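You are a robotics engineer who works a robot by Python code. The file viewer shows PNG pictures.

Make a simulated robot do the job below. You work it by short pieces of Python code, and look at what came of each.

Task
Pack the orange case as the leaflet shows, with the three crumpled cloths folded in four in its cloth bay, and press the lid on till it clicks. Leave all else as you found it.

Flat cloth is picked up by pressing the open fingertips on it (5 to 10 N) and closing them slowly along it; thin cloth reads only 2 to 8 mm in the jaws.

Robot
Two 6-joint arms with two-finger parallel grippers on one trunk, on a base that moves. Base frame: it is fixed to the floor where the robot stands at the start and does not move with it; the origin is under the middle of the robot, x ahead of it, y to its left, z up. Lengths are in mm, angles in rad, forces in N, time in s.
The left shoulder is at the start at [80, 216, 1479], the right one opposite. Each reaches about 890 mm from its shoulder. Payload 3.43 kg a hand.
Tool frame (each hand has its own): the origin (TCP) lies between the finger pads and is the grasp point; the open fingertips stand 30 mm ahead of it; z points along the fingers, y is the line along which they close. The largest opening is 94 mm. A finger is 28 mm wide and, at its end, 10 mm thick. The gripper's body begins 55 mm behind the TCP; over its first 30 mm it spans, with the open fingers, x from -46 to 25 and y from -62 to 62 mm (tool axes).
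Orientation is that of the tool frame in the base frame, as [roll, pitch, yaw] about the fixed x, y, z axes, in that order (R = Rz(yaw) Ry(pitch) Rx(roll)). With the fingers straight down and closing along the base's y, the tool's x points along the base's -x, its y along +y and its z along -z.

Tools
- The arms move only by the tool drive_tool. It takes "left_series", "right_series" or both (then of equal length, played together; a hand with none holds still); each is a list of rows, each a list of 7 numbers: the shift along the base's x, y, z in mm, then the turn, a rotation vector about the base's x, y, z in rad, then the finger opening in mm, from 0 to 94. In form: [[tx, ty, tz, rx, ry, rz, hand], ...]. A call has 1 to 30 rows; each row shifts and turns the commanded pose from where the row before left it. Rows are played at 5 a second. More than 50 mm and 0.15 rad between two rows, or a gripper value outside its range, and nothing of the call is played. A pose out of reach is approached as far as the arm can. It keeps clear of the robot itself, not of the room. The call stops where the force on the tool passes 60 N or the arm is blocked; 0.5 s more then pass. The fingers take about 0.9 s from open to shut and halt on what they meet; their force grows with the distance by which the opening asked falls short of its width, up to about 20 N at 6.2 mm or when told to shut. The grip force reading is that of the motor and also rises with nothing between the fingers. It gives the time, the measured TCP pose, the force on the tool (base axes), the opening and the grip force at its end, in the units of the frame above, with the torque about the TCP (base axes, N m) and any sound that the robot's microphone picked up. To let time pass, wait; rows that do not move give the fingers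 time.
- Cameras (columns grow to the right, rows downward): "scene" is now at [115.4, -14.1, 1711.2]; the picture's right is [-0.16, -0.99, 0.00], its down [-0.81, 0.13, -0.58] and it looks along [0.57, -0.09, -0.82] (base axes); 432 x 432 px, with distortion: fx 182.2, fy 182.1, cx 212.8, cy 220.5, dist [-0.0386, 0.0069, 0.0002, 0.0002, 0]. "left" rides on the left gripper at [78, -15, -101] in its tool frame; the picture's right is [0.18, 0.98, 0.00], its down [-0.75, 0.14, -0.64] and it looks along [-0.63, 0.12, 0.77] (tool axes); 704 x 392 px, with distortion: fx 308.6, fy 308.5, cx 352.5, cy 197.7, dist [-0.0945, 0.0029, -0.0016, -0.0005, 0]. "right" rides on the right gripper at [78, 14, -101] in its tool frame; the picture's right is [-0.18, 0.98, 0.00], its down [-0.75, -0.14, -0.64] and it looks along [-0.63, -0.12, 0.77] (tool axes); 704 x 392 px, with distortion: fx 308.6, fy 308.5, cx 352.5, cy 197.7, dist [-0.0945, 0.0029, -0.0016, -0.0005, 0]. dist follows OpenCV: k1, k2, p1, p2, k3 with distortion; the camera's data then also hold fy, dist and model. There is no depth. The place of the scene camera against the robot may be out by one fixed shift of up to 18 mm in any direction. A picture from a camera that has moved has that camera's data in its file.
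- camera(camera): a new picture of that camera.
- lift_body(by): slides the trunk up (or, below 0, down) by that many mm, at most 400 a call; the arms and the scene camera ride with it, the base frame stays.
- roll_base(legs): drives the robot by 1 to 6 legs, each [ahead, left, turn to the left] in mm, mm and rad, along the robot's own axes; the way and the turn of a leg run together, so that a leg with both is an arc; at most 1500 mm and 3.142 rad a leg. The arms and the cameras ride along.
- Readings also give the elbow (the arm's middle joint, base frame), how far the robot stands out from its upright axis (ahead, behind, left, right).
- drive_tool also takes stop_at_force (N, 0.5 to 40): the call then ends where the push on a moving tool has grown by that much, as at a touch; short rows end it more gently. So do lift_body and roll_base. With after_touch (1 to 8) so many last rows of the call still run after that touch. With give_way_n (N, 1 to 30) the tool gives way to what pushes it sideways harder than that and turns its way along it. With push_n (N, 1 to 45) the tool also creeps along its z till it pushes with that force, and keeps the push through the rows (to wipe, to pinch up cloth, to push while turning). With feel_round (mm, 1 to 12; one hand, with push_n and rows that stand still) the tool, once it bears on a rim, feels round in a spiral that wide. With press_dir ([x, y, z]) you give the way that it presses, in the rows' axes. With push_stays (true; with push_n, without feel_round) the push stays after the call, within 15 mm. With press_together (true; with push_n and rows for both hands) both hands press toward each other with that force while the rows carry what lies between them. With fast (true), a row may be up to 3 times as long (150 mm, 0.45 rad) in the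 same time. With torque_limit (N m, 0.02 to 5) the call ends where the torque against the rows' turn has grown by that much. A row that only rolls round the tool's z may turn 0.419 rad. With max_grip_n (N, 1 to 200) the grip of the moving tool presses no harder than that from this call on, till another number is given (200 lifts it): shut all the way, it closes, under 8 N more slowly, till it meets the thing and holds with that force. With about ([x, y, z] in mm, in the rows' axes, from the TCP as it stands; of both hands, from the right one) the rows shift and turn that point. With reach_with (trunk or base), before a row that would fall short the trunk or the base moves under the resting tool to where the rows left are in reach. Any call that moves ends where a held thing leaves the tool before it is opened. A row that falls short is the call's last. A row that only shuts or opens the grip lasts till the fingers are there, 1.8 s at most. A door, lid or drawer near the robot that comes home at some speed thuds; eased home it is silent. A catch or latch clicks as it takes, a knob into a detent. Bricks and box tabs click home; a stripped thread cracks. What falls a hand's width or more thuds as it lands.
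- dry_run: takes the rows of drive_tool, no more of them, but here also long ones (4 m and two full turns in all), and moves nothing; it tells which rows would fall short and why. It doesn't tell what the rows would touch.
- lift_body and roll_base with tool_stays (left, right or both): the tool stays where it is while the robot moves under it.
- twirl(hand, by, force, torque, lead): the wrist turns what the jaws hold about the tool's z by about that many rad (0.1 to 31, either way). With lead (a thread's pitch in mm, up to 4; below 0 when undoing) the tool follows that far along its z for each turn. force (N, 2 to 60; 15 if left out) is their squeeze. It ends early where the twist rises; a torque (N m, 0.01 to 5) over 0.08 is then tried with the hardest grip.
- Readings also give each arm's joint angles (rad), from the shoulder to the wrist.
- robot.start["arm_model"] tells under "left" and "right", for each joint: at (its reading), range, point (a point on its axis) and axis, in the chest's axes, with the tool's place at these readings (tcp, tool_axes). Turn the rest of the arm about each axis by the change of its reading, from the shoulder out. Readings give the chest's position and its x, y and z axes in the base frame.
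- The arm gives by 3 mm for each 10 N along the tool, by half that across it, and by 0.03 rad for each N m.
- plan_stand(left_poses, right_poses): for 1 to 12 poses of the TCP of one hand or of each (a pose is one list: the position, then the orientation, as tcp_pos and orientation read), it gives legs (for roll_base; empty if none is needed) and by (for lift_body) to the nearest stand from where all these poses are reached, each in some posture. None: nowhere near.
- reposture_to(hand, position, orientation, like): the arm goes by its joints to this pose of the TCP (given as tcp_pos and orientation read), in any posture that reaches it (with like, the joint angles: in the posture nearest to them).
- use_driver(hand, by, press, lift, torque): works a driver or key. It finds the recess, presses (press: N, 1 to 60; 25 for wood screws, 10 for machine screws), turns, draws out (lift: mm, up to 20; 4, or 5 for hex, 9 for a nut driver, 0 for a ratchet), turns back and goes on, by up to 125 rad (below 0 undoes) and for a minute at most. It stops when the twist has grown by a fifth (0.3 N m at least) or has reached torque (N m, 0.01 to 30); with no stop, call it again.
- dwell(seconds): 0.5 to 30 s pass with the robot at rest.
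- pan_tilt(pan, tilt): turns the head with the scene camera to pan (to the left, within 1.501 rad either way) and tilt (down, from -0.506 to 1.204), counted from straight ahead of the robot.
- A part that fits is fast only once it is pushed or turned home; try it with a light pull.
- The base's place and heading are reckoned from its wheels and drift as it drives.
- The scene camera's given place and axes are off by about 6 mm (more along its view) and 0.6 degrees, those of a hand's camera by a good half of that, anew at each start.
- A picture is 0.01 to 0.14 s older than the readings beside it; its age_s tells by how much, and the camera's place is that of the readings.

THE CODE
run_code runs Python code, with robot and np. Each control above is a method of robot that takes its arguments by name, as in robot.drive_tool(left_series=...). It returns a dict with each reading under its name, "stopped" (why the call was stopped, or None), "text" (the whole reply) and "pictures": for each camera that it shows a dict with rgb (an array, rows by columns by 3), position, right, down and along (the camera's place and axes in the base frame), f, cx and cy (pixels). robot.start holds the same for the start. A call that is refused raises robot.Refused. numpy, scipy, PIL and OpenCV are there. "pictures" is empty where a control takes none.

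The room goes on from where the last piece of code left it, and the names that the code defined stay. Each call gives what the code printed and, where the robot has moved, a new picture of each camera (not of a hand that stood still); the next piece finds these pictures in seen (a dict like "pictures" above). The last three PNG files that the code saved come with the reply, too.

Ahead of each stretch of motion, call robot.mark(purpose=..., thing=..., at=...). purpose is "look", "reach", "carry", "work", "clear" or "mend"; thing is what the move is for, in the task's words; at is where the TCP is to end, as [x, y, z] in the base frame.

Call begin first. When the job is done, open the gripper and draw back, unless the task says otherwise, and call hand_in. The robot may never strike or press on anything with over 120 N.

Request:
begin()

```text
The code runs in /workdir/runs/start0.
time: 0.0
left_tcp_pos: [446.3, 114.3, 995.8]
left_orientation: [-3.142, 0.0, 3.142]
left_force: [0.0, 0.0, 0.0]
left_torque: [0.0, 0.0, 0.0]
left_grip_width: 94.0
left_gripper_force: 0.0
left_joint angles: [-0.271, 0.093, 0.0, 1.847, 0.0, -1.939, 0.271]
left_elbow: [148.0, 197.0, 1121.0]
right_tcp_pos: [520.6, -272.8, 1039.8]
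right_orientation: [3.142, 0.002, -3.142]
right_force: [0.0, 0.0, 0.0]
right_torque: [0.0, 0.0, 0.0]
right_grip_width: 94.0
right_gripper_force: 0.0
right_joint angles: [0.129, 0.295, 0.0, 1.717, 0.0, -2.011, -0.129]
right_elbow: [220.0, -234.0, 1143.0]
trunk travel left (down, up): [-810.0, 30.0]
robot x, y, heading: [3.0, -1.8, -0.001]
stands out: [570.0, 330.0, 300.0, 340.0]
chest position: [0.3, 0.0, 1478.6]
chest axes: [[1.0, 0.0, -0.0002], [0.0, 1.0, 0.0], [0.0002, 0.0, 1.0]]
head pan, tilt: [-0.162, 0.956]
at 0 s; pictures: scene, right, left
```

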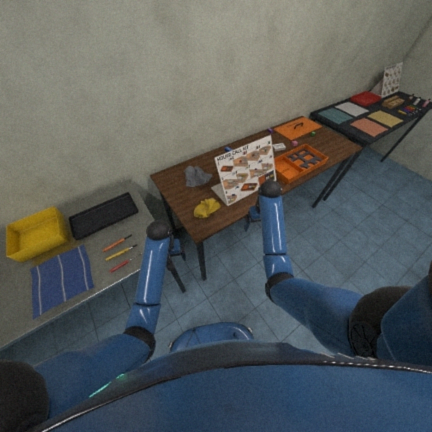

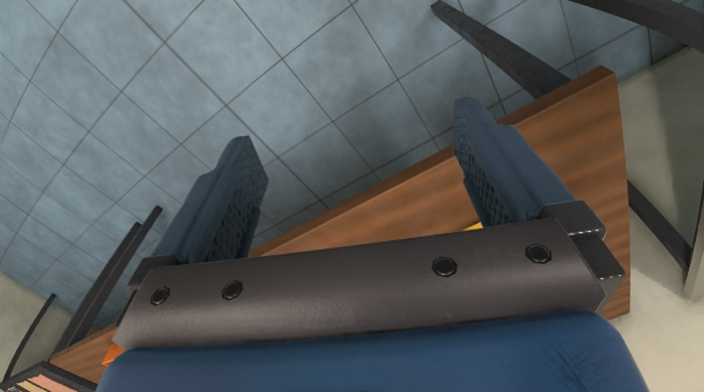

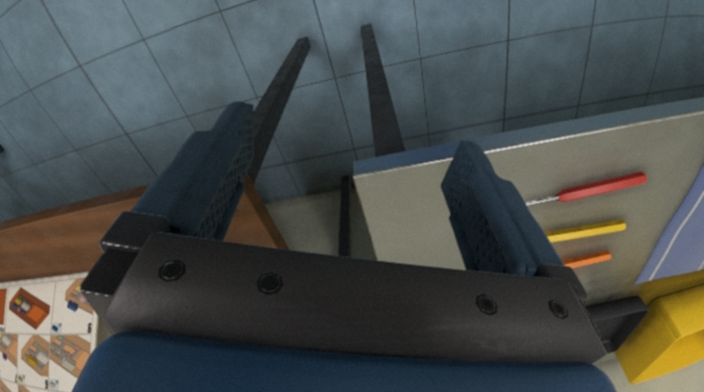

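```python
from PIL import Image
import cv2, os
print(robot.start.keys())
P=robot.start['pictures']
for k,v in P.items():
    print(k,{kk:(vv if kk!='rgb' else vv.shape) for kk,vv in v.items()})
def save(img,name,crop=None,s=1):
    im=img
    if crop is not None:
        x0,y0,x1,y1=crop; im=im[y0:y1,x0:x1]
    im=cv2.resize(np.ascontiguousarray(im),None,fx=s,fy=s,interpolation=cv2.INTER_CUBIC)
    Image.fromarray(im).save(name)
save(P['scene']['rgb'],'a.png',(140,50,432,260),4)
print(robot.start['arm_model'])
print(os.getcwd())
```

```text
dict_keys(['stopped', 'text', 'time', 'left_tcp_pos', 'left_orientation', 'left_force', 'left_torque', 'left_grip_width', 'left_gripper_force', 'left_joint angles', 'left_elbow', 'right_tcp_pos', 'right_orientation', 'right_force', 'right_torque', 'right_grip_width', 'right_gripper_force', 'right_joint angles', 'right_elbow', 'trunk travel left (down, up)', 'robot x, y, heading', 'stands out', 'chest position', 'chest axes', 'head pan, tilt', 'pictures', 'arm_model'])
scene {'position': array([ 115.4,  -14.1, 1711.2]), 'right': array([-0.1624, -0.9867,  0.    ]), 'down': array([-0.806 ,  0.1327, -0.5769]), 'along': array([ 0.5692, -0.0937, -0.8168]), 'f': 182.2, 'cx': 212.8, 'cy': 220.5, 'fy': 182.1, 'dist': array([-0.0386,  0.0069,  0.0002,  0.0002,  0.    ]), 'model': 'radial', 'age_s': 0.028, 'rgb': (432, 432, 3)}
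right {'position': array([ 443.5, -257.3, 1140.4]), 'right': array([1.839e-01, 9.830e-01, 7.000e-04]), 'down': array([ 0.7515, -0.1411,  0.6445]), 'along': array([ 0.6336, -0.118 , -0.7646]), 'f': 308.6, 'cx': 352.5, 'cy': 197.7, 'fy': 308.5, 'dist': array([-0.0945,  0.0029, -0.0016, -0.0005,  0.    ]), 'model': 'radial', 'age_s': 0.037, 'rgb': (392, 704, 3)}
left {'position': array([ 369.2,   99.9, 1097.3]), 'right': array([-1.849e-01,  9.828e-01, -4.000e-04]), 'down': array([0.7526, 0.1419, 0.643 ]), 'along': array([ 0.6319,  0.1186, -0.7659]), 'f': 308.6, 'cx': 352.5, 'cy': 197.7, 'fy': 308.5, 'dist': array([-0.0945,  0.0029, -0.0016, -0.0005,  0.    ]), 'model': 'radial', 'age_s': 0.016, 'rgb': (392, 704, 3)}
{'left': {'at': [-0.26983, 0.09198, 0.0, 1.84708, 0.00017, -1.93854, 0.2707], 'range': [[-1.8675, 1.8675], [-1.15192, 2.16421], [0.0, 0.0], [0.03491, 2.56563], [-2.86234, 2.86234], [-2.00713, 2.00713], [-3.00197, 3.00197]], 'point': [[79.7, 215.7, 102.1], [79.7, 215.7, 0.2], [89.3, 213.0, -108.0], [147.4, 197.0, -357.3], [251.6, 168.1, -355.2], [445.8, 114.4, -277.4], [445.8, 114.4, -347.4]], 'axis': [[-0.0002, 0.0, 1.0], [-0.2666, -0.9638, 0.0], [0.0, 0.0, 0.0], [-0.2666, -0.9638, 0.0], [-0.8991, 0.2487, -0.3602], [-0.2667, -0.9638, 0.0002], [-0.0006, 0.0004, 1.0]], 'slides': [False, False, False, False, False, False, False], 'tcp': [445.9, 114.4, -482.4], 'tool_axes': [[-1.0, -0.0007, -0.0006], [-0.0007, 1.0, -0.0004], [0.0006, -0.0004, -1.0]]}, 'right': {'at': [0.12915, 0.29479, 0.0, 1.71775, 0.00017, -2.0101, -0.12898], 'range': [[-1.8675, 1.8675], [-1.15192, 2.16421], [0.0, 0.0], [0.03491, 2.56563], [-2.86234, 2.86234], [-2.00713, 2.00713], [-3.00197, 3.00197]], 'point': [[79.7, -215.6, 102.1], [79.7, -215.6, 0.2], [111.0, -219.7, -103.8], [219.3, -233.7, -335.8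], [326.1, -247.6, -325.8], [519.7, -272.7, -233.4], [519.8, -272.7, -303.4]], 'axis': [[0.0002, 0.0, -1.0], [-0.1287, -0.9917, 0.0], [0.0, 0.0, 0.0], [-0.1287, -0.9917, 0.0], [0.8964, -0.1164, 0.4277], [-0.1287, -0.9917, -0.0001], [0.0026, -0.0002, -1.0]], 'slides': [False, False, False, False, False, False, False], 'tcp': [520.2, -272.7, -438.4], 'tool_axes': [[-1.0, 0.0001, -0.0026], [0.0001, 1.0, -0.0002], [0.0026, -0.0002, -1.0]]}}
/workdir/runs/start0
at 0 s; pictures: a.png
```

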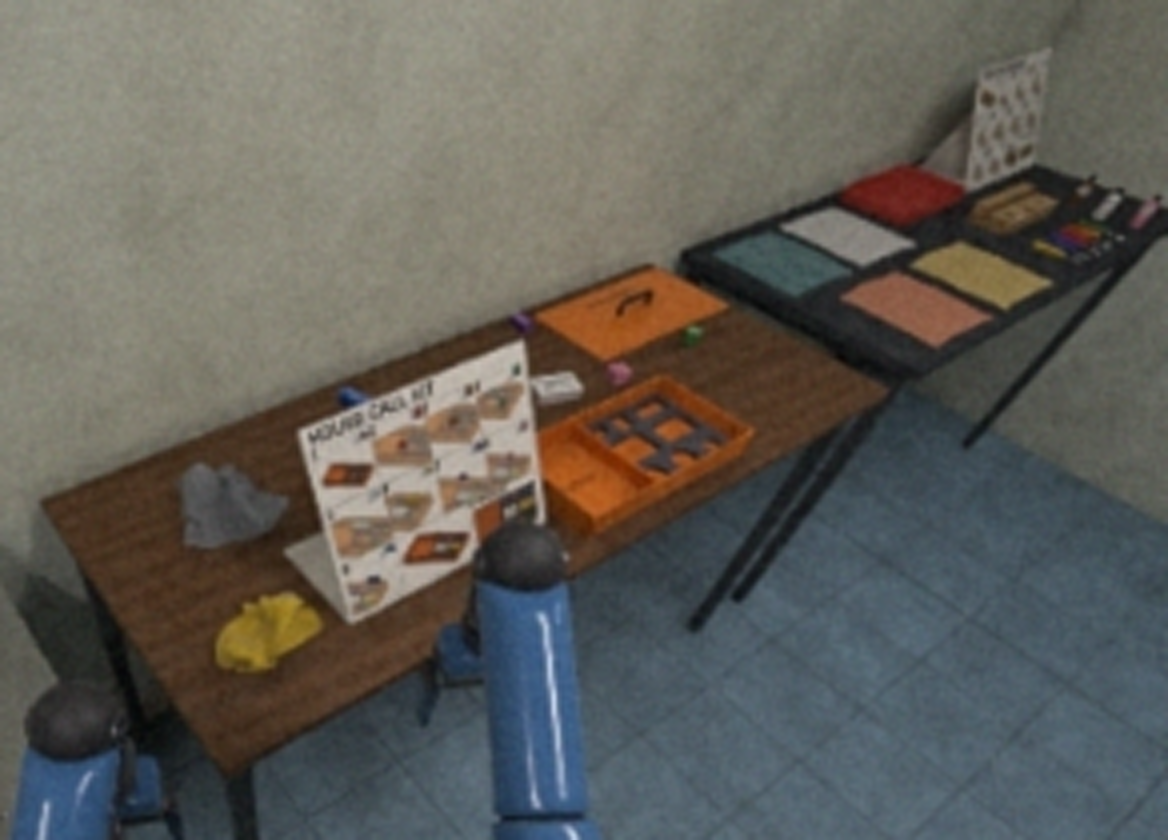

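```python
from scipy.spatial.transform import Rotation as Rot
np.set_printoptions(precision=1,suppress=True,linewidth=150)
def Kof(p): return np.array([[p['f'],0,p['cx']],[0,p['fy'],p['cy']],[0,0,1.]])
def ray(p,uv):
    uv=np.array(uv,float).reshape(-1,1,2)
    n=cv2.undistortPointsIter(uv,Kof(p),np.array(p['dist'],float),None,None,(cv2.TERM_CRITERIA_COUNT|cv2.TERM_CRITERIA_EPS,50,1e-9)).reshape(-1,2)
    d=n[:,:1]*p['right']+n[:,1:]*p['down']+p['along']
    return d/np.linalg.norm(d,axis=1,keepdims=True)
def onz(p,uv,z):
    d=ray(p,uv); t=(z-p['position'][2])/d[:,2]
    r=p['position']+d*t[:,None]
    return r[0] if len(r)==1 else r
def proj(p,X):
    X=np.array(X,float).reshape(-1,3)-p['position']
    c=np.stack([X@p['right'],X@p['down'],X@p['along']],1)
    x=c[:,0]/c[:,2]; y=c[:,1]/c[:,2]; k1,k2,p1,p2,k3=p['dist']; r2=x*x+y*y
    f=1+k1*r2+k2*r2*r2+k3*r2**3
    xd=x*f+2*p1*x*y+p2*(r2+2*x*x); yd=y*f+p1*(r2+2*y*y)+2*p2*x*y
    uv=np.stack([p['f']*xd+p['cx'],p['fy']*yd+p['cy']],1)
    uv[(c[:,2]<=0)|(r2>4.5)]=-1e4
    return uv
def tri(obs):
    A=np.zeros((3,3));b=np.zeros(3)
    for p,uv in obs:
        d=ray(p,uv)[0]; M=np.eye(3)-np.outer(d,d); A+=M;b+=M@p['position']
    X=np.linalg.solve(A,b)
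    return X,[np.linalg.norm(np.cross(X-p['position'],ray(p,uv)[0])) for p,uv in obs]
S=P['scene']
print(tri([(S,(197.5,243.5)),(P['right'],(610,67))]))
print(onz(S,(204,279),0), onz(P['right'],(438,6),0))
for z in (720,750,780):
    print(z,onz(S,[(197.5,243.5),(150.5,175),(303,116),(363,147)],z))
save(S['rgb'],'a.png',(0,100,300,400),3)
```

```text
(array([580.2,  -9.1, 836.6]), [np.float64(7.130293192595234), np.float64(7.130293192595182)])
[656.6 -19.3   0. ] [634.8  -7.4   0. ]
720 [[  651.2    -7.4   720. ]
 [ 1337.4   299.8   720. ]
 [ 2102.3 -1401.8   720. ]
 [ 1432.3 -1708.4   720. ]]
750 [[  635.     -7.6   750. ]
 [ 1300.4   290.3   750. ]
 [ 2042.1 -1359.8   750. ]
 [ 1392.4 -1657.2   750. ]]
780 [[  618.8    -7.8   780. ]
 [ 1263.4   280.8   780. ]
 [ 1982.  -1317.8   780. ]
 [ 1352.6 -1605.9   780. ]]
at 0 s; pictures: a.png
```

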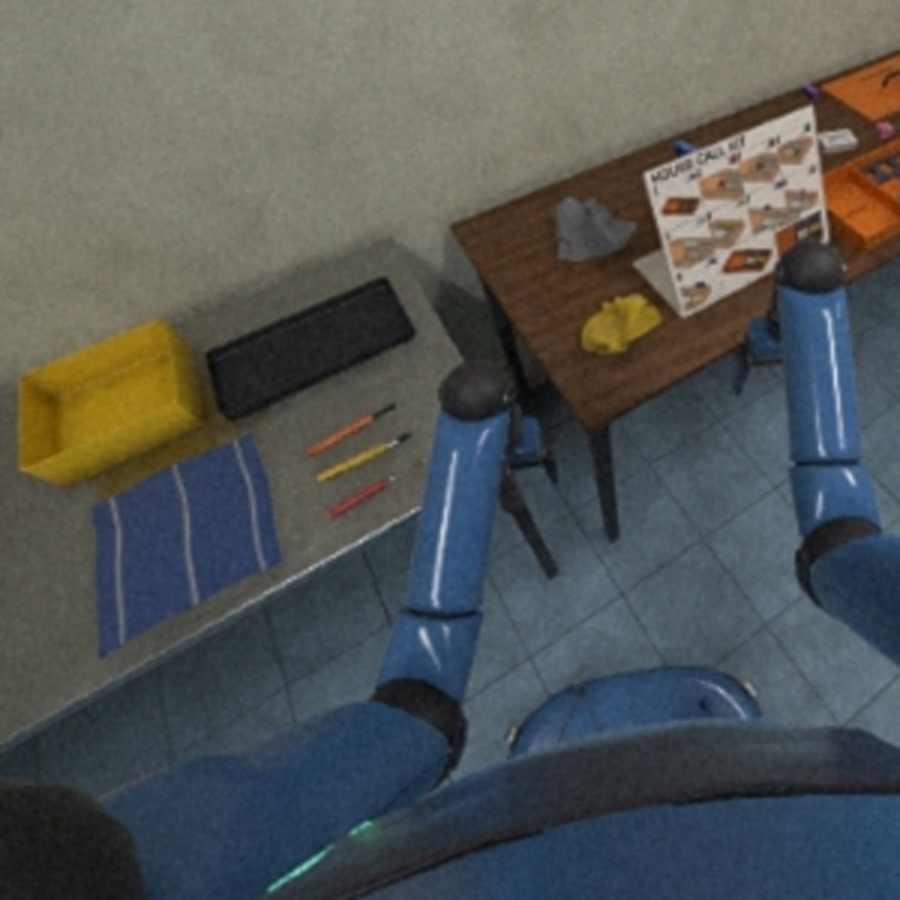

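```python
zt=825
c=onz(S,[(197.5,243.5),(150.5,175),(303,116),(363,147)],zt)
u=c[3]-c[0]; L=np.linalg.norm(u); u/=L; v=np.array([-u[1],u[0],0]); O=c[0]
print(L,u*1000,np.arctan2(v[1],v[0])*1000)
def T(X): X=np.array(X)-O; return np.stack([X@u,X@v],-1)
print(T(c))
def z4(x,y): return (140+x/4,50+y/4)
for n,px in dict(leafBL=(350,620),leafback=(285,552),yellow=(265,640),grey=(225,515),caseFL=(595,538),caseFR=(745,455),lidFL=(605,358),lidFR=(730,305),lidBR=(660,268),card=(555,390),pink=(620,378),green=(692,340),purple=(522,327),blue=(350,400)).items():
    X=onz(S,z4(*px),zt); print(n,X,T(X))
# leaflet top assuming lean ~ 10 deg
for px in [(298,429),(524,341)]:
  for z in (1050,1100,1150):
    X=onz(S,z4(*px),z); print(z,T(X))
print(T([0,0,0]))
```

```text
1673.5010307751327 [ 417.3 -908.8    0. ] 430.4454196468231
[[   0.     0. ]
 [   6.3  672.1]
 [1674.3  658.8]
 [1673.5   -0. ]]
leafBL [ 836.6 -227.3  825. ] [300.2 128.6]
leafback [1002.8 -149.4  825. ] [298.8 312.1]
yellow [818.4 -88.6 825. ] [166.6 169.9]
grey [1111.8  -58.6  825. ] [261.7 449.1]
caseFL [ 950.8 -689.3  825. ] [767.7  39.6]
caseFR [ 1125.1 -1078.3   825. ] [1194.    35.6]
lidFL [1488.2 -944.9  825. ] [1224.3  421.3]
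lidFR [ 1668.5 -1351.4   825. ] [1668.9  415.5]
lidBR [ 1868.5 -1265.7   825. ] [1674.5  633.1]
card [1387.1 -787.2  825. ] [1038.7  395.2]
pink [1409.5 -944.7  825. ] [1191.2  349.9]
green [ 1531.6 -1178.2   825. ] [1454.4  363.4]
purple [1639.6 -806.4  825. ] [1161.5  616.7]
blue [1417.6 -351.6  825. ] [655.6 604.7]
1050 [331.8 324.1]
1100 [292.  266.5]
1150 [252.2 208.9]
1050 [787.7 314.4]
1100 [713.4 257.6]
1150 [639.1 200.7]
[-255.4 -536.8]
at 0 s; pictures: none, as the robot has not moved
```

```python
last=robot.start
def show(r,keys=None):
    global last
    last=r
    for k in ['stopped','time','left_tcp_pos','left_orientation','left_force','left_grip_width','right_tcp_pos','right_orientation','right_force','right_grip_width','robot x, y, heading']:
        if k in r: print(k, np.round(r[k],3).tolist() if isinstance(r[k],(list,np.ndarray)) else r[k], end='; ')
    print()
def goto_leg(x,y,h):
    x0,y0,h0=last['robot x, y, heading']
    th=h-h0; d=np.array([x-x0,y-y0]); a=-(h0+th/2)
    d=np.array([[np.cos(a),-np.sin(a)],[np.sin(a),np.cos(a)]])@d
    if abs(th)>1e-4: d*= (th/2)/np.sin(th/2)
    return [float(d[0]),float(d[1]),float(th)]
g=O+680*u-500*v
leg=goto_leg(g[0],g[1],0.43); print(g,leg)
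tc=g+446*v-114*u
robot.mark(purpose='reach',thing='the leaflet and the orange case',at=[float(tc[0]),float(tc[1]),996])
r=robot.roll_base(legs=[leg]); print(r['text']); last=r
r=robot.pan_tilt(pan=-0.1,tilt=0.85); last=r
save(r['pictures']['scene']['rgb'] if 'scene' in r['pictures'] else robot.camera(camera='scene')['pictures']['scene']['rgb'],'a.png',(40,80,432,300),3.5)
```

```text
[ 423.8 -834.7  825. ] [235.69639627379226, -910.4407259694296, 0.431]
time: 4.8
left_tcp_pos: [790.4, -551.7, 995.5]
left_orientation: [3.14, 0.0, -2.712]
left_force: [-0.7, -0.2, 0.0]
left_torque: [0.05, 0.09, 0.07]
left_grip_width: 94.0
left_gripper_force: 0.2
left_joint angles: [-0.271, 0.093, 0.0, 1.845, 0.0, -1.937, 0.271]
left_elbow: [484.0, -600.0, 1121.0]
right_tcp_pos: [1018.6, -873.1, 1039.3]
right_orientation: [3.14, 0.002, -2.714]
right_force: [-2.6, -1.1, 0.5]
right_torque: [0.0, -0.33, 0.15]
right_grip_width: 94.0
right_gripper_force: 0.0
right_joint angles: [0.129, 0.295, 0.0, 1.717, 0.0, -2.011, -0.129]
right_elbow: [728.0, -962.0, 1143.0]
trunk travel left (down, up): [-810.0, 30.0]
robot x, y, heading: [429.1, -837.6, 0.423]
stands out: [570.0, 380.0, 330.0, 370.0]
chest position: [432.3, -841.4, 1478.7]
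chest axes: [[0.9097, 0.4153, -0.0006], [-0.4153, 0.9097, 0.001], [0.001, -0.0007, 1.0]]
head pan, tilt: [-0.162, 0.956]
at 6 s; pictures: scene, right, left, a.png
```

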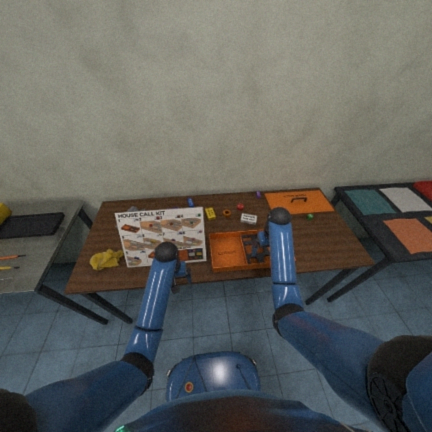

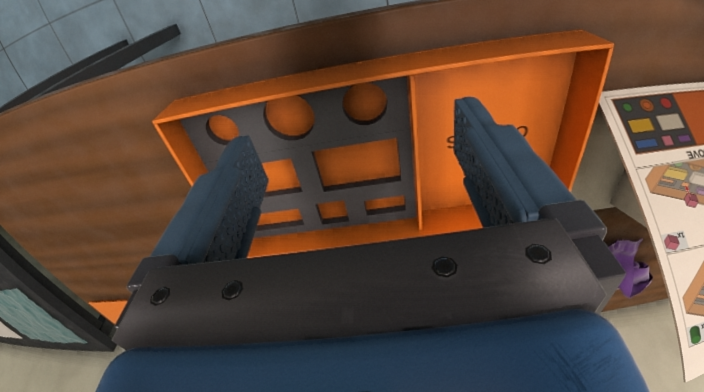

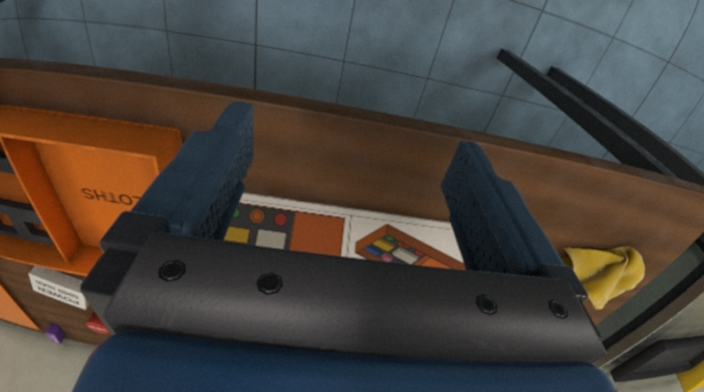

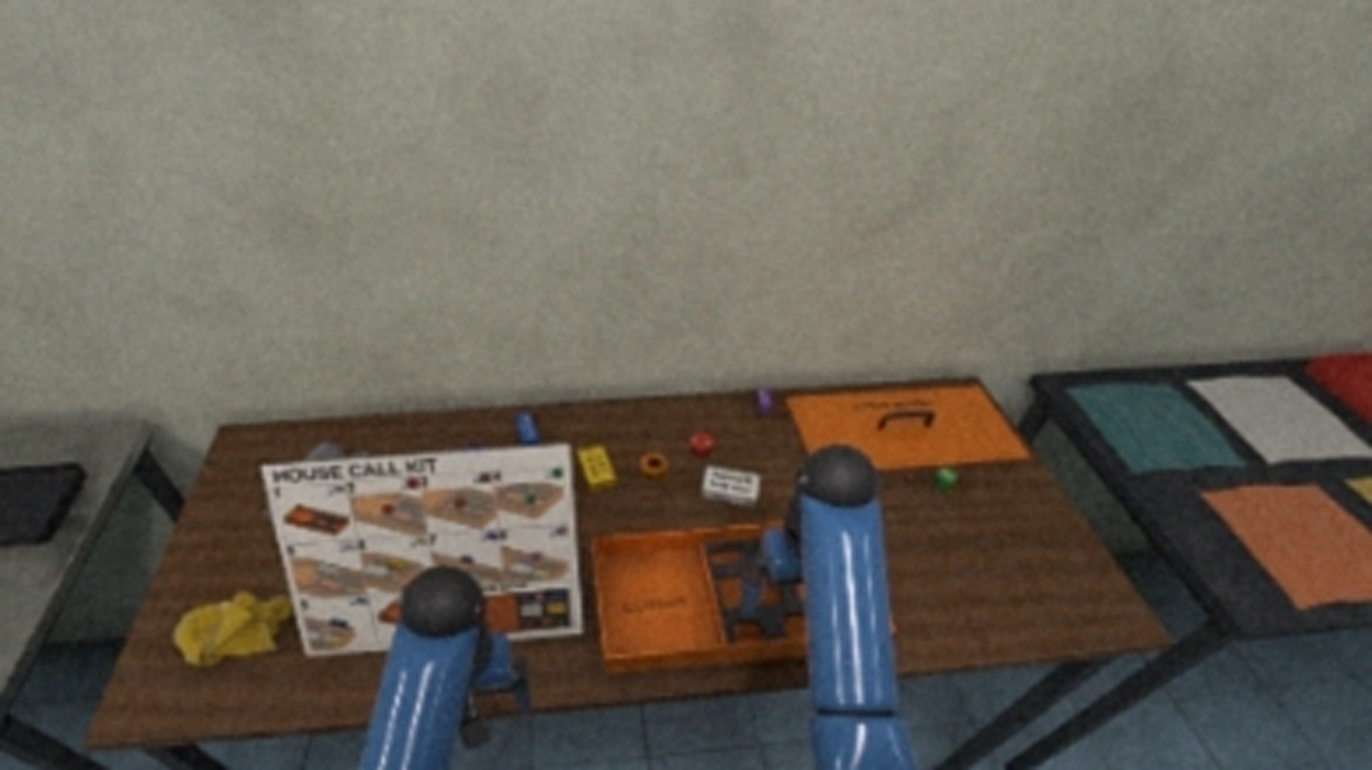

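```python
S1=seen['scene'];R1=seen['right'];L1=seen['left']
print(tri([(R1,(613,44)),(L1,(181,129))]))
def z35(x,y): return (40+x/3.5,80+y/3.5)
for a,b in [((197.5,243.5),z35(87,744)),((150.5,175),z35(220,425)),((303,116),z35(978,379)),((363,147),z35(1170,642)),(z4(350,620),z35(305,657)),(z4(298,429),z35(262,465)),(z4(524,341),z35(569,444))]:
    X,e=tri([(S,a),(S1,b)]); print(X,T(X),np.array(e))
save(R1['rgb'][::-1,::-1],'a.png',None,2)
save(L1['rgb'][::-1,::-1],'b.png',None,2)
```

```text
(array([ 929.9, -646.6,  848.5]), [np.float64(9.99052547179111), np.float64(9.990525471791052)])
[601.   -5.7 823.6] [0.5 6.9] [5.6 5.6]
[1200.9  265.1  833.2] [  4.7 665.2] [2.1 2.1]
[ 1839.7 -1217.5   852.2] [1618.7  627. ] [1.2 1.2]
[ 1248.  -1467.6   861. ] [1599.1  -15.1] [2.4 2.4]
[ 821.6 -224.5  839.8] [291.4 116.1] [2.5 2.5]
[ 960.5 -162.7 1098.4] [293.3 268.1] [0.2 0.2]
[1127.2 -548.2 1101.5] [713.1 258.7] [1.9 1.9]
at 6 s; pictures: a.png, b.png
```

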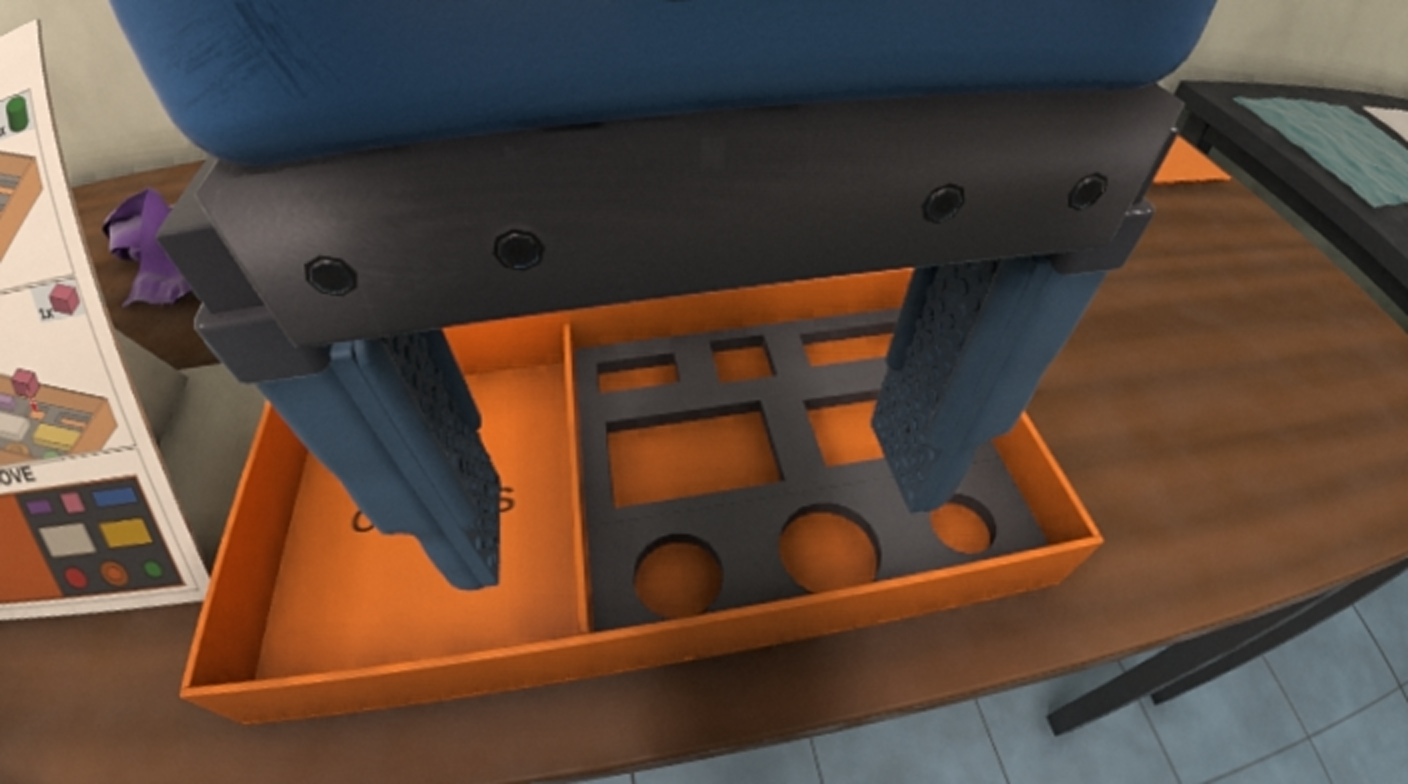

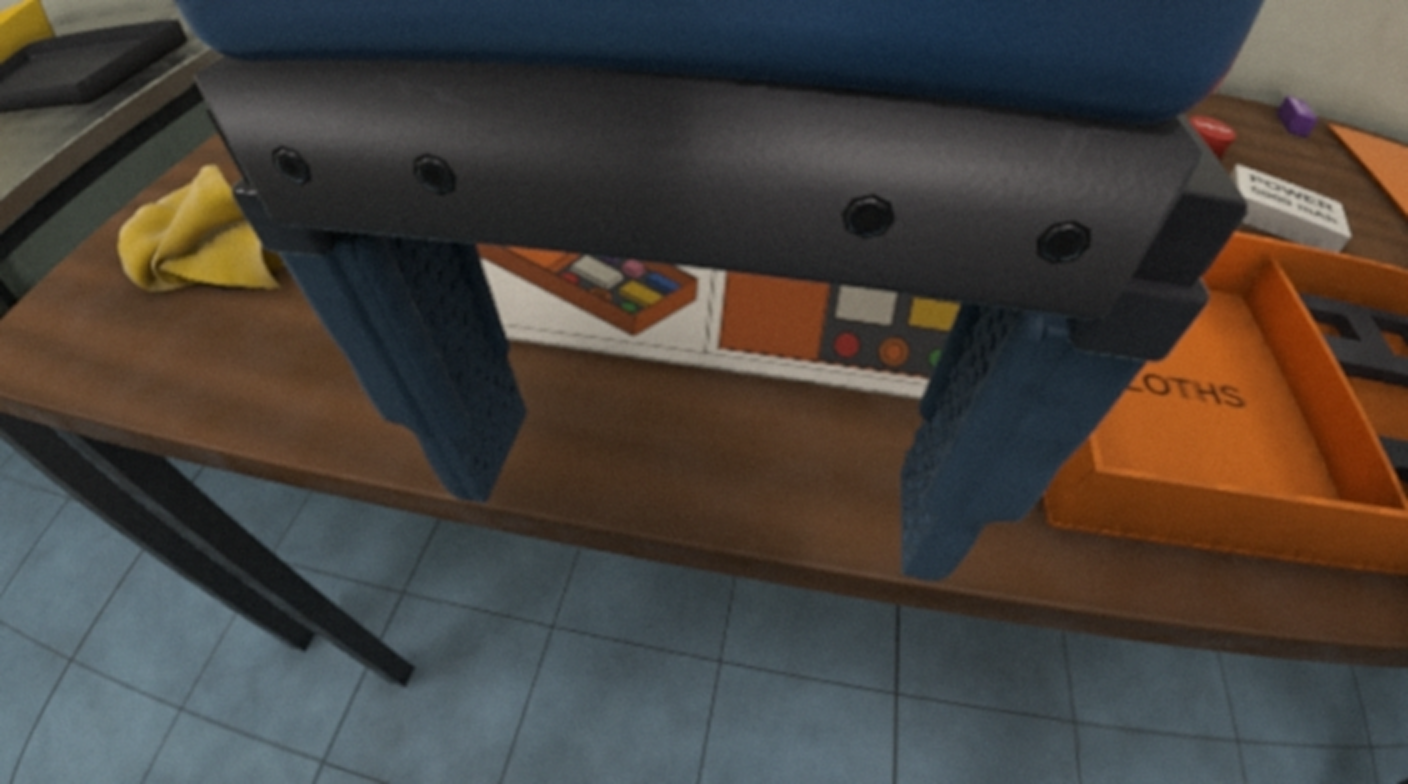

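```python
H=0.43
RW=Rot.from_euler('z',H).as_matrix(); OW=np.array([O[0],O[1],0.])
def w2b(X): return np.array(X,float)@RW.T+OW
def b2w(X): return (np.array(X,float)-OW)@RW
def pw(p):
    q=dict(p); q['position']=b2w(p['position'])
    for k in ('right','down','along'): q[k]=np.array(p[k])@RW
    return q
def fl(x,y,s=2,x0=0,y0=0): # pixel of flipped enlarged picture -> raw
    return (703-(x0+(x+.5)/s-.5),391-(y0+(y+.5)/s-.5))
R1w,L1w,S1w=pw(R1),pw(L1),pw(S1)
print(tri([(R1w,fl(183,693)),(L1w,fl(1097,470))]))
print(tri([(R1w,fl(240,722)),(L1w,fl(1047,523))]))
print(tri([(R1w,fl(568,324)),(L1w,fl(1275,258))]))
print(tri([(R1w,fl(75,578)),(L1w,fl(846,345))]))
RD=np.diag([-1.,1,-1])
def Rt(yaw=0,pitch=0,roll=0):
    # fingers down, then tilted: pitch>0 points the fingers ahead (+x W), roll>0 points them to +y; yaw about z first
    return (Rot.from_euler('x',roll)*Rot.from_euler('y',-pitch)*Rot.from_euler('z',yaw)).as_matrix()@RD
def pose(h,r=None):
    r=r or last
    return b2w(r[h+'_tcp_pos']), RW.T@Rot.from_euler('xyz',r[h+'_orientation']).as_matrix()
grip={'left':94.,'right':94.}
def path_rows(h,wps,step=45,rstep=0.14,start=None):
    # wps: list of (pos, R or None, opening or None[, nrows])
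    p,R=start if start is not None else pose(h); g=grip[h]; segs=[]
    for w in wps:
        p2=np.array(w[0],float) if w[0] is not None else p; R2=w[1] if len(w)>1 and w[1] is not None else R; g2=w[2] if len(w)>2 and w[2] is not None else g
        rv=Rot.from_matrix(R2@R.T).as_rotvec()
        n=max(1,int(np.ceil(np.linalg.norm(p2-p)/step)),int(np.ceil(np.linalg.norm(rv)/rstep)),w[3] if len(w)>3 else 1)
        segs.append([p2-p,rv,g,g2,n]); p,R,g=p2,R2,g2
    return segs
def seg_rows(segs):
    rows=[]
    for d,rv,g,g2,n in segs:
        for i in range(n):
            rows.append([*map(float,RW@d/n),*map(float,RW@rv/n),float(g2)])
    return rows
def mk(left=None,right=None,step=45,rstep=0.14):
    sl=path_rows('left',left,step,rstep) if left else None; sr=path_rows('right',right,step,rstep) if right else None
    if sl and sr and len(sl)==len(sr):
        for a,b in zip(sl,sr): a[4]=b[4]=max(a[4],b[4])
    rl=seg_rows(sl) if sl else None; rr=seg_rows(sr) if sr else None
    if rl and rr:
        while len(rl)<len(rr): rl.append([0]*6+[rl[-1][6]])
        while len(rr)<len(rl): rr.append([0]*6+[rr[-1][6]])
    return rl,rr
def st(r=None,hands=('left','right')):
    r=r or last
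    print('t',r['time'],'stopped:',r['stopped'])
    for h in hands:
        p,R=pose(h,r); 
        print(' ',h,p,'ypr',np.round(np.degrees(Rot.from_matrix(R@RD.T).as_euler('zyx')),1),'F',np.array(r[h+'_force'])@RW,'w',r[h+'_grip_width'],'gf',r[h+'_gripper_force'])
    for l in r['text'].split('\n'):
        k=l.split(':')[0]
        if not (k.startswith(('left_','right_','time','trunk travel','robot x','stands out','chest','head pan'))): print('  >',l)
def go(left=None,right=None,step=45,rstep=0.14,quiet=False,**kw):
    global last
    rl,rr=mk(left,right,step,rstep); n=len(rl or rr)
    for i in range(0,n,30):
        a={}
        if rl: a['left_series']=rl[i:i+30]
        if rr: a['right_series']=rr[i:i+30]
        r=robot.drive_tool(**a,**kw); last=r
        if rl: grip['left']=rl[min(n,i+30)-1][6]
        if rr: grip['right']=rr[min(n,i+30)-1][6]
        if r['stopped']: break
    if not quiet or r['stopped']: st(r,[h for h,x in (('left',rl),('right',rr)) if x])
    return r
def dry(left=None,right=None):
    rl,rr=mk(left,right,step=150,rstep=0.4); a={}
    if rl: a['left_series']=rl
    if rr: a['right_series']=rr
    print(robot.dry_run(**a)['text'])
def mark(purpose,thing,at): robot.mark(purpose=purpose,thing=thing,at=[float(x) for x in w2b(at)])
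def cam(n): return pw(robot.camera(camera=n)['pictures'][n])
def basew():
    x,y,h=last['robot x, y, heading']; return np.r_[b2w([x,y,0])[:2],h-H]
st(); print(basew())
dry(left=[([10,-510,1085],Rt(0,0.8))])
```

```text
(array([  42.1, -735. ,  873.6]), [np.float64(1.1519382700720298), np.float64(1.1519382700720506)])
(array([  41.2, -733.1,  825.6]), [np.float64(1.1110147474196754), np.float64(1.1110147474197423)])
(array([ 246.7, -914.4,  865.2]), [np.float64(2.2017704615209217), np.float64(2.201770461520783)])
(array([ 121.6, -625.1,  848.3]), [np.float64(1.9366002142485501), np.float64(1.936600214248638)])
t 5.9 stopped: None
  left [ -49.  -574.3  995.5] ypr [-0.  0. -0.] F [ 0.   0.1 -0.6] w 94.0 gf 0.0
  right [  24.3 -961.6 1039.8] ypr [-0.1 -0.1  0. ] F [-2.5 -0.4  0.2] w 94.0 gf 0.2
[-496.2 -684.6   -0. ]
every row is in reach
at 6 s; pictures: scene
```

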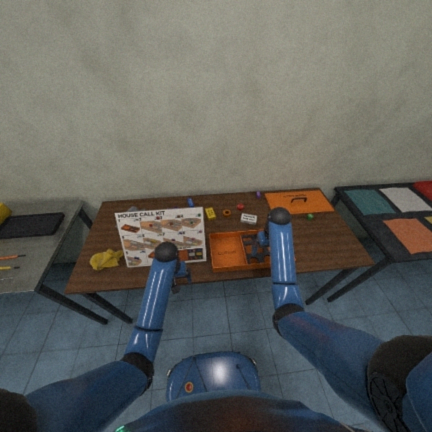

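```python
mark('look','the leaflet',[20,-540,1090])
r=go(left=[([20,-540,1090],Rt(0,0.8))])
L2=cam('left')
save(L2['rgb'][::-1,::-1],'a.png',(100,110,604,392),3)
```

```text
t 7.5 stopped: None
  left [  20.3 -540.8 1090.3] ypr [ -0.1 -45.7   0.2] F [-1.1  1.  -0.1] w 94.0 gf 0.0
  > left joints allow a turn about the tool's z of: [3.142, -2.793]
at 7 s; pictures: scene, left, a.png
```

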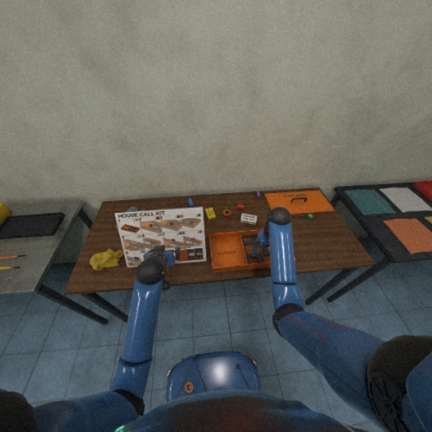

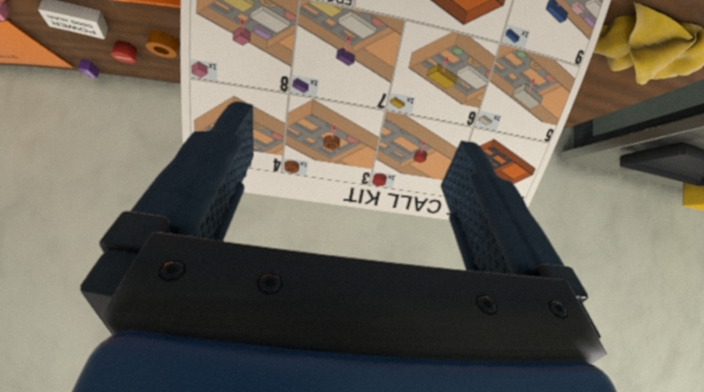

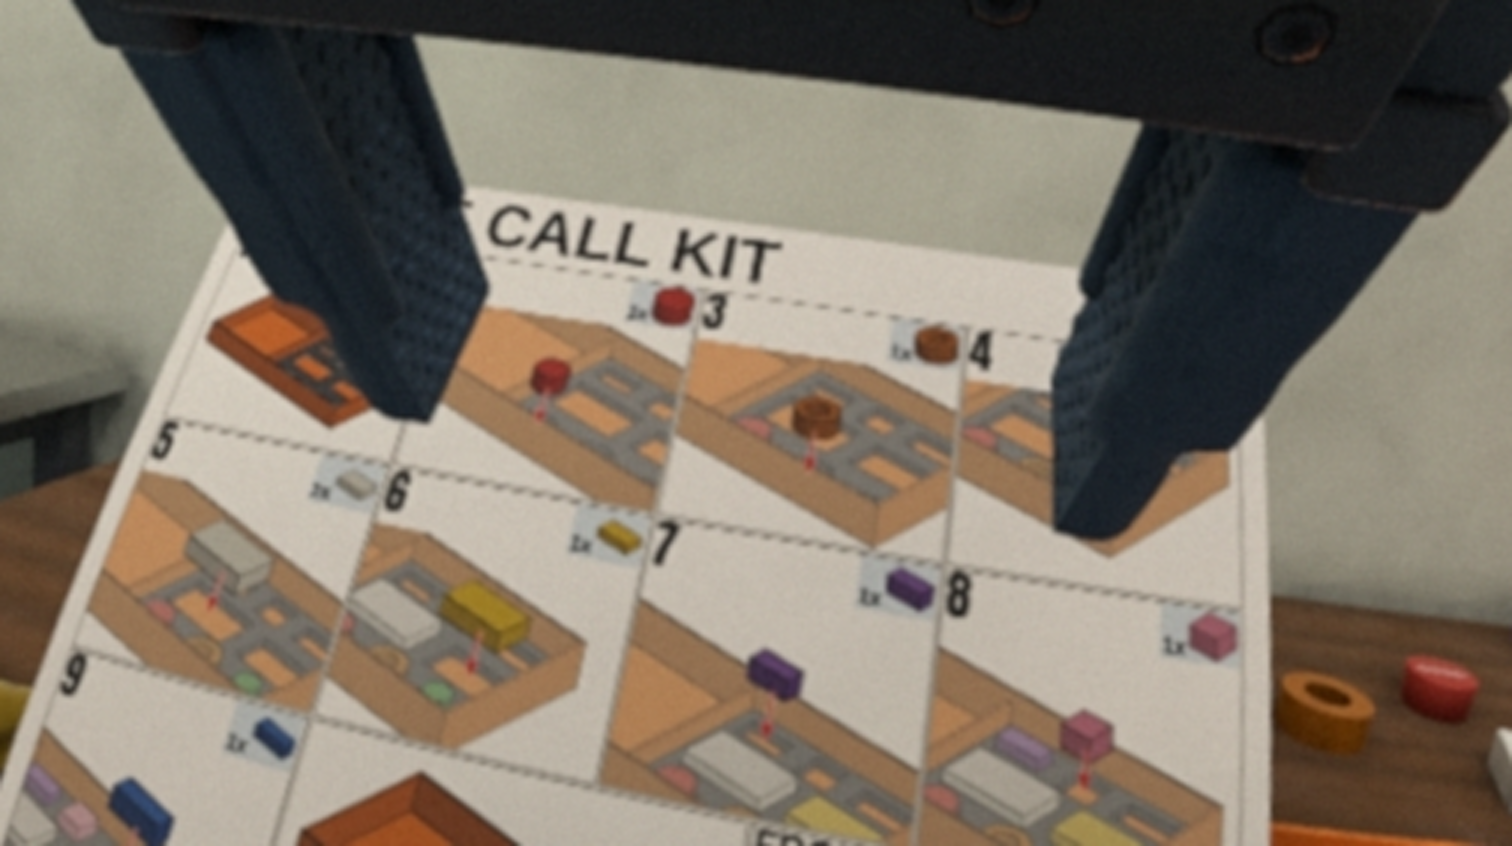

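```python
S2=cam('scene')
# foam height from the far wall of the white pocket
b=onz(R1w,fl(609,437),829); 
for z in (840,845,850): print(z,onz(R1w,fl(607,422),z),b)
zf=843
def q(*pts,z=zf,p=R1w): return onz(p,[fl(*a) for a in pts],z)
print('white',q((607,422),(760,401),(783,481),(614,508)))
print('yellow',q((805,399),(826,466)))
print('purple',q((597,361),(672,353),(679,382),(599,391)))
print('pink',q((711,341),(763,335),(777,376),(719,382)))
print('blue',q((801,333),(811,365)))
print('red',q((634,580),(722,575),(675,535)))
print('ring',q((779,548),(880,555),(822,504)))
print('green',q((931,520),(996,530),(955,495),(972,554)))
print('rim',q((183,693),(1102,540),z=874))
for n,px in dict(red=(701,442),ring=(654,464),green=(946,479),white=(731,485),yellow=(596,466),purple=(765,401),blue=(527,427),lidFL=(815,472),lidBL=(787,395),lidBR=(978,380),lidFR=(1030,459),handle=(906,420)).items():
    print(n,onz(S1w,z35(*px),840))
print('pink',onz(pw(S),z4(620,373),840),'red L2',onz(L2,(124,48),850),onz(L2,(163,41),848))
save(L2['rgb'][::-1,::-1],'a.png',(500,290,704,392),6)
```

```text
840 [ 179.7 -931.7  840. ] [ 176.4 -931.4  829. ]
845 [ 175.9 -931.9  845. ] [ 176.4 -931.4  829. ]
850 [ 172.  -932.2  850. ] [ 176.4 -931.4  829. ]
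white [[  177.4  -931.9   843. ]
 [  176.1 -1026.5   843. ]
 [  117.8 -1025.1   843. ]
 [  118.3  -930.3   843. ]]
yellow [[  172.4 -1054.4   843. ]
 [  122.7 -1051.9   843. ]]
purple [[ 228.6 -929.8  843. ]
 [ 226.5 -979.3  843. ]
 [ 200.7 -979.7  843. ]
 [ 202.7 -929.1  843. ]]
pink [[  232.6 -1006.8   843. ]
 [  231.6 -1042.7   843. ]
 [  194.  -1042.3   843. ]
 [  196.  -1004.7   843. ]]
blue [[  228.8 -1068.8   843. ]
 [  199.1 -1066.7   843. ]]
red [[  75.6 -936.   843. ]
 [  70.  -980.1  843. ]
 [  96.4 -960.3  843. ]]
ring [[   78.9 -1012.2   843. ]
 [   64.8 -1062.8   843. ]
 [   99.5 -1042.2   843. ]]
green [[   78.4 -1097.6   843. ]
 [   65.4 -1130.4   843. ]
 [   90.2 -1117.4   843. ]
 [   55.3 -1111.    843. ]]
rim [[   40.7  -736.1   874. ]
 [   36.6 -1161.6   874. ]]
red [ 508.3 -979.3  840. ]
ring [ 458.2 -877.6  840. ]
green [  363.6 -1422.1   840. ]
white [  390.2 -1011.8   840. ]
yellow [ 464.3 -766.8  840. ]
purple [  616.5 -1139.    840. ]
blue [ 587.  -638.3  840. ]
lidFL [  406.4 -1178.7   840. ]
lidBL [  631.  -1191.2   840. ]
lidBR [  640.4 -1630.5   840. ]
lidFR [  397.5 -1613.9   840. ]
handle [  530.  -1414.2   840. ]
pink [  349.9 -1182.4   840. ] red L2 [ 434.7 -937.4  850. ] [ 395.2 -845.7  848. ]
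at 7 s; pictures: a.png
```

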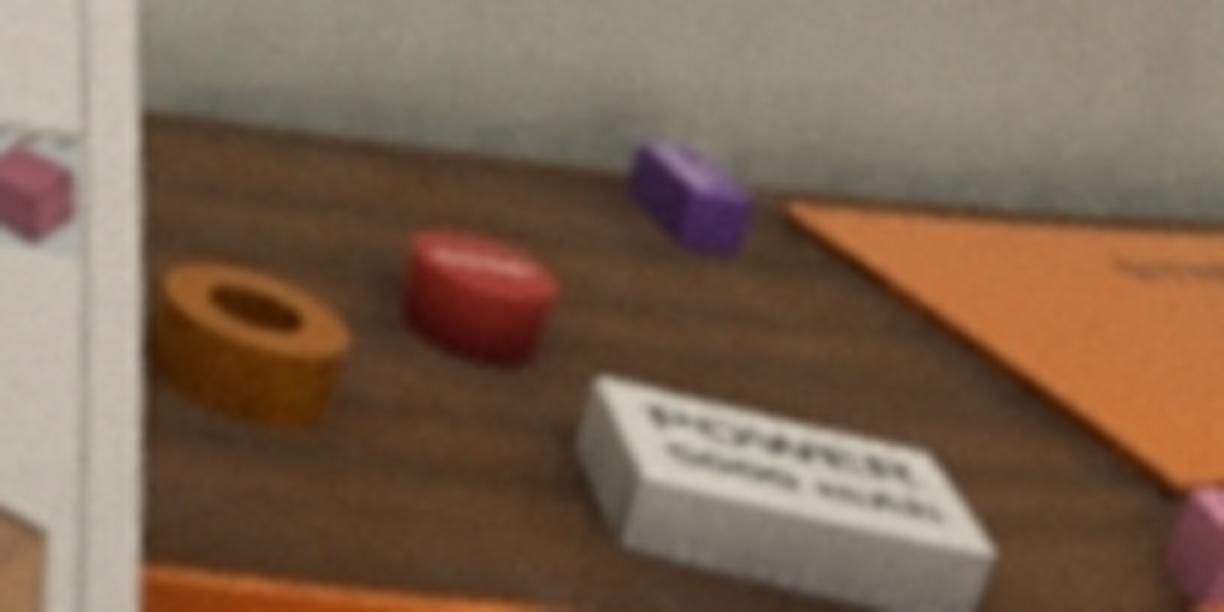

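```python
print('purple cloth',onz(R1w,[fl(150,300),fl(105,225),fl(150,195)],830))
mark('reach','the red part',[326,-916,1090])
r=robot.roll_base(legs=[[60,-230,0],[246,-145,0]]); last=r; st(); print(basew(), r['stands out'])
r=robot.pan_tilt(pan=0,tilt=1.1); last=r
S3=cam('scene'); L3=cam('left'); R3=cam('right')
save(S3['rgb'],'a.png',(0,100,432,340),3.4)
```

```text
purple cloth [[ 385.  -559.6  830. ]
 [ 526.  -447.5  830. ]
 [ 570.  -479.4  830. ]]
t 12.1 stopped: None
  left [ 323.1 -920.9 1090. ] ypr [ -0.3 -45.8  -0.1] F [-1.8  0.8  0.2] w 94.0 gf 0.1
  right [  326.6 -1342.1  1039.2] ypr [-0.1 -0.1  0. ] F [-2.1  1.9  1. ] w 94.0 gf 0.1
[ -194.  -1070.1     0. ] [570.0, 350.0, 350.0, 380.0]
at 13 s; pictures: scene, right, left, a.png
```

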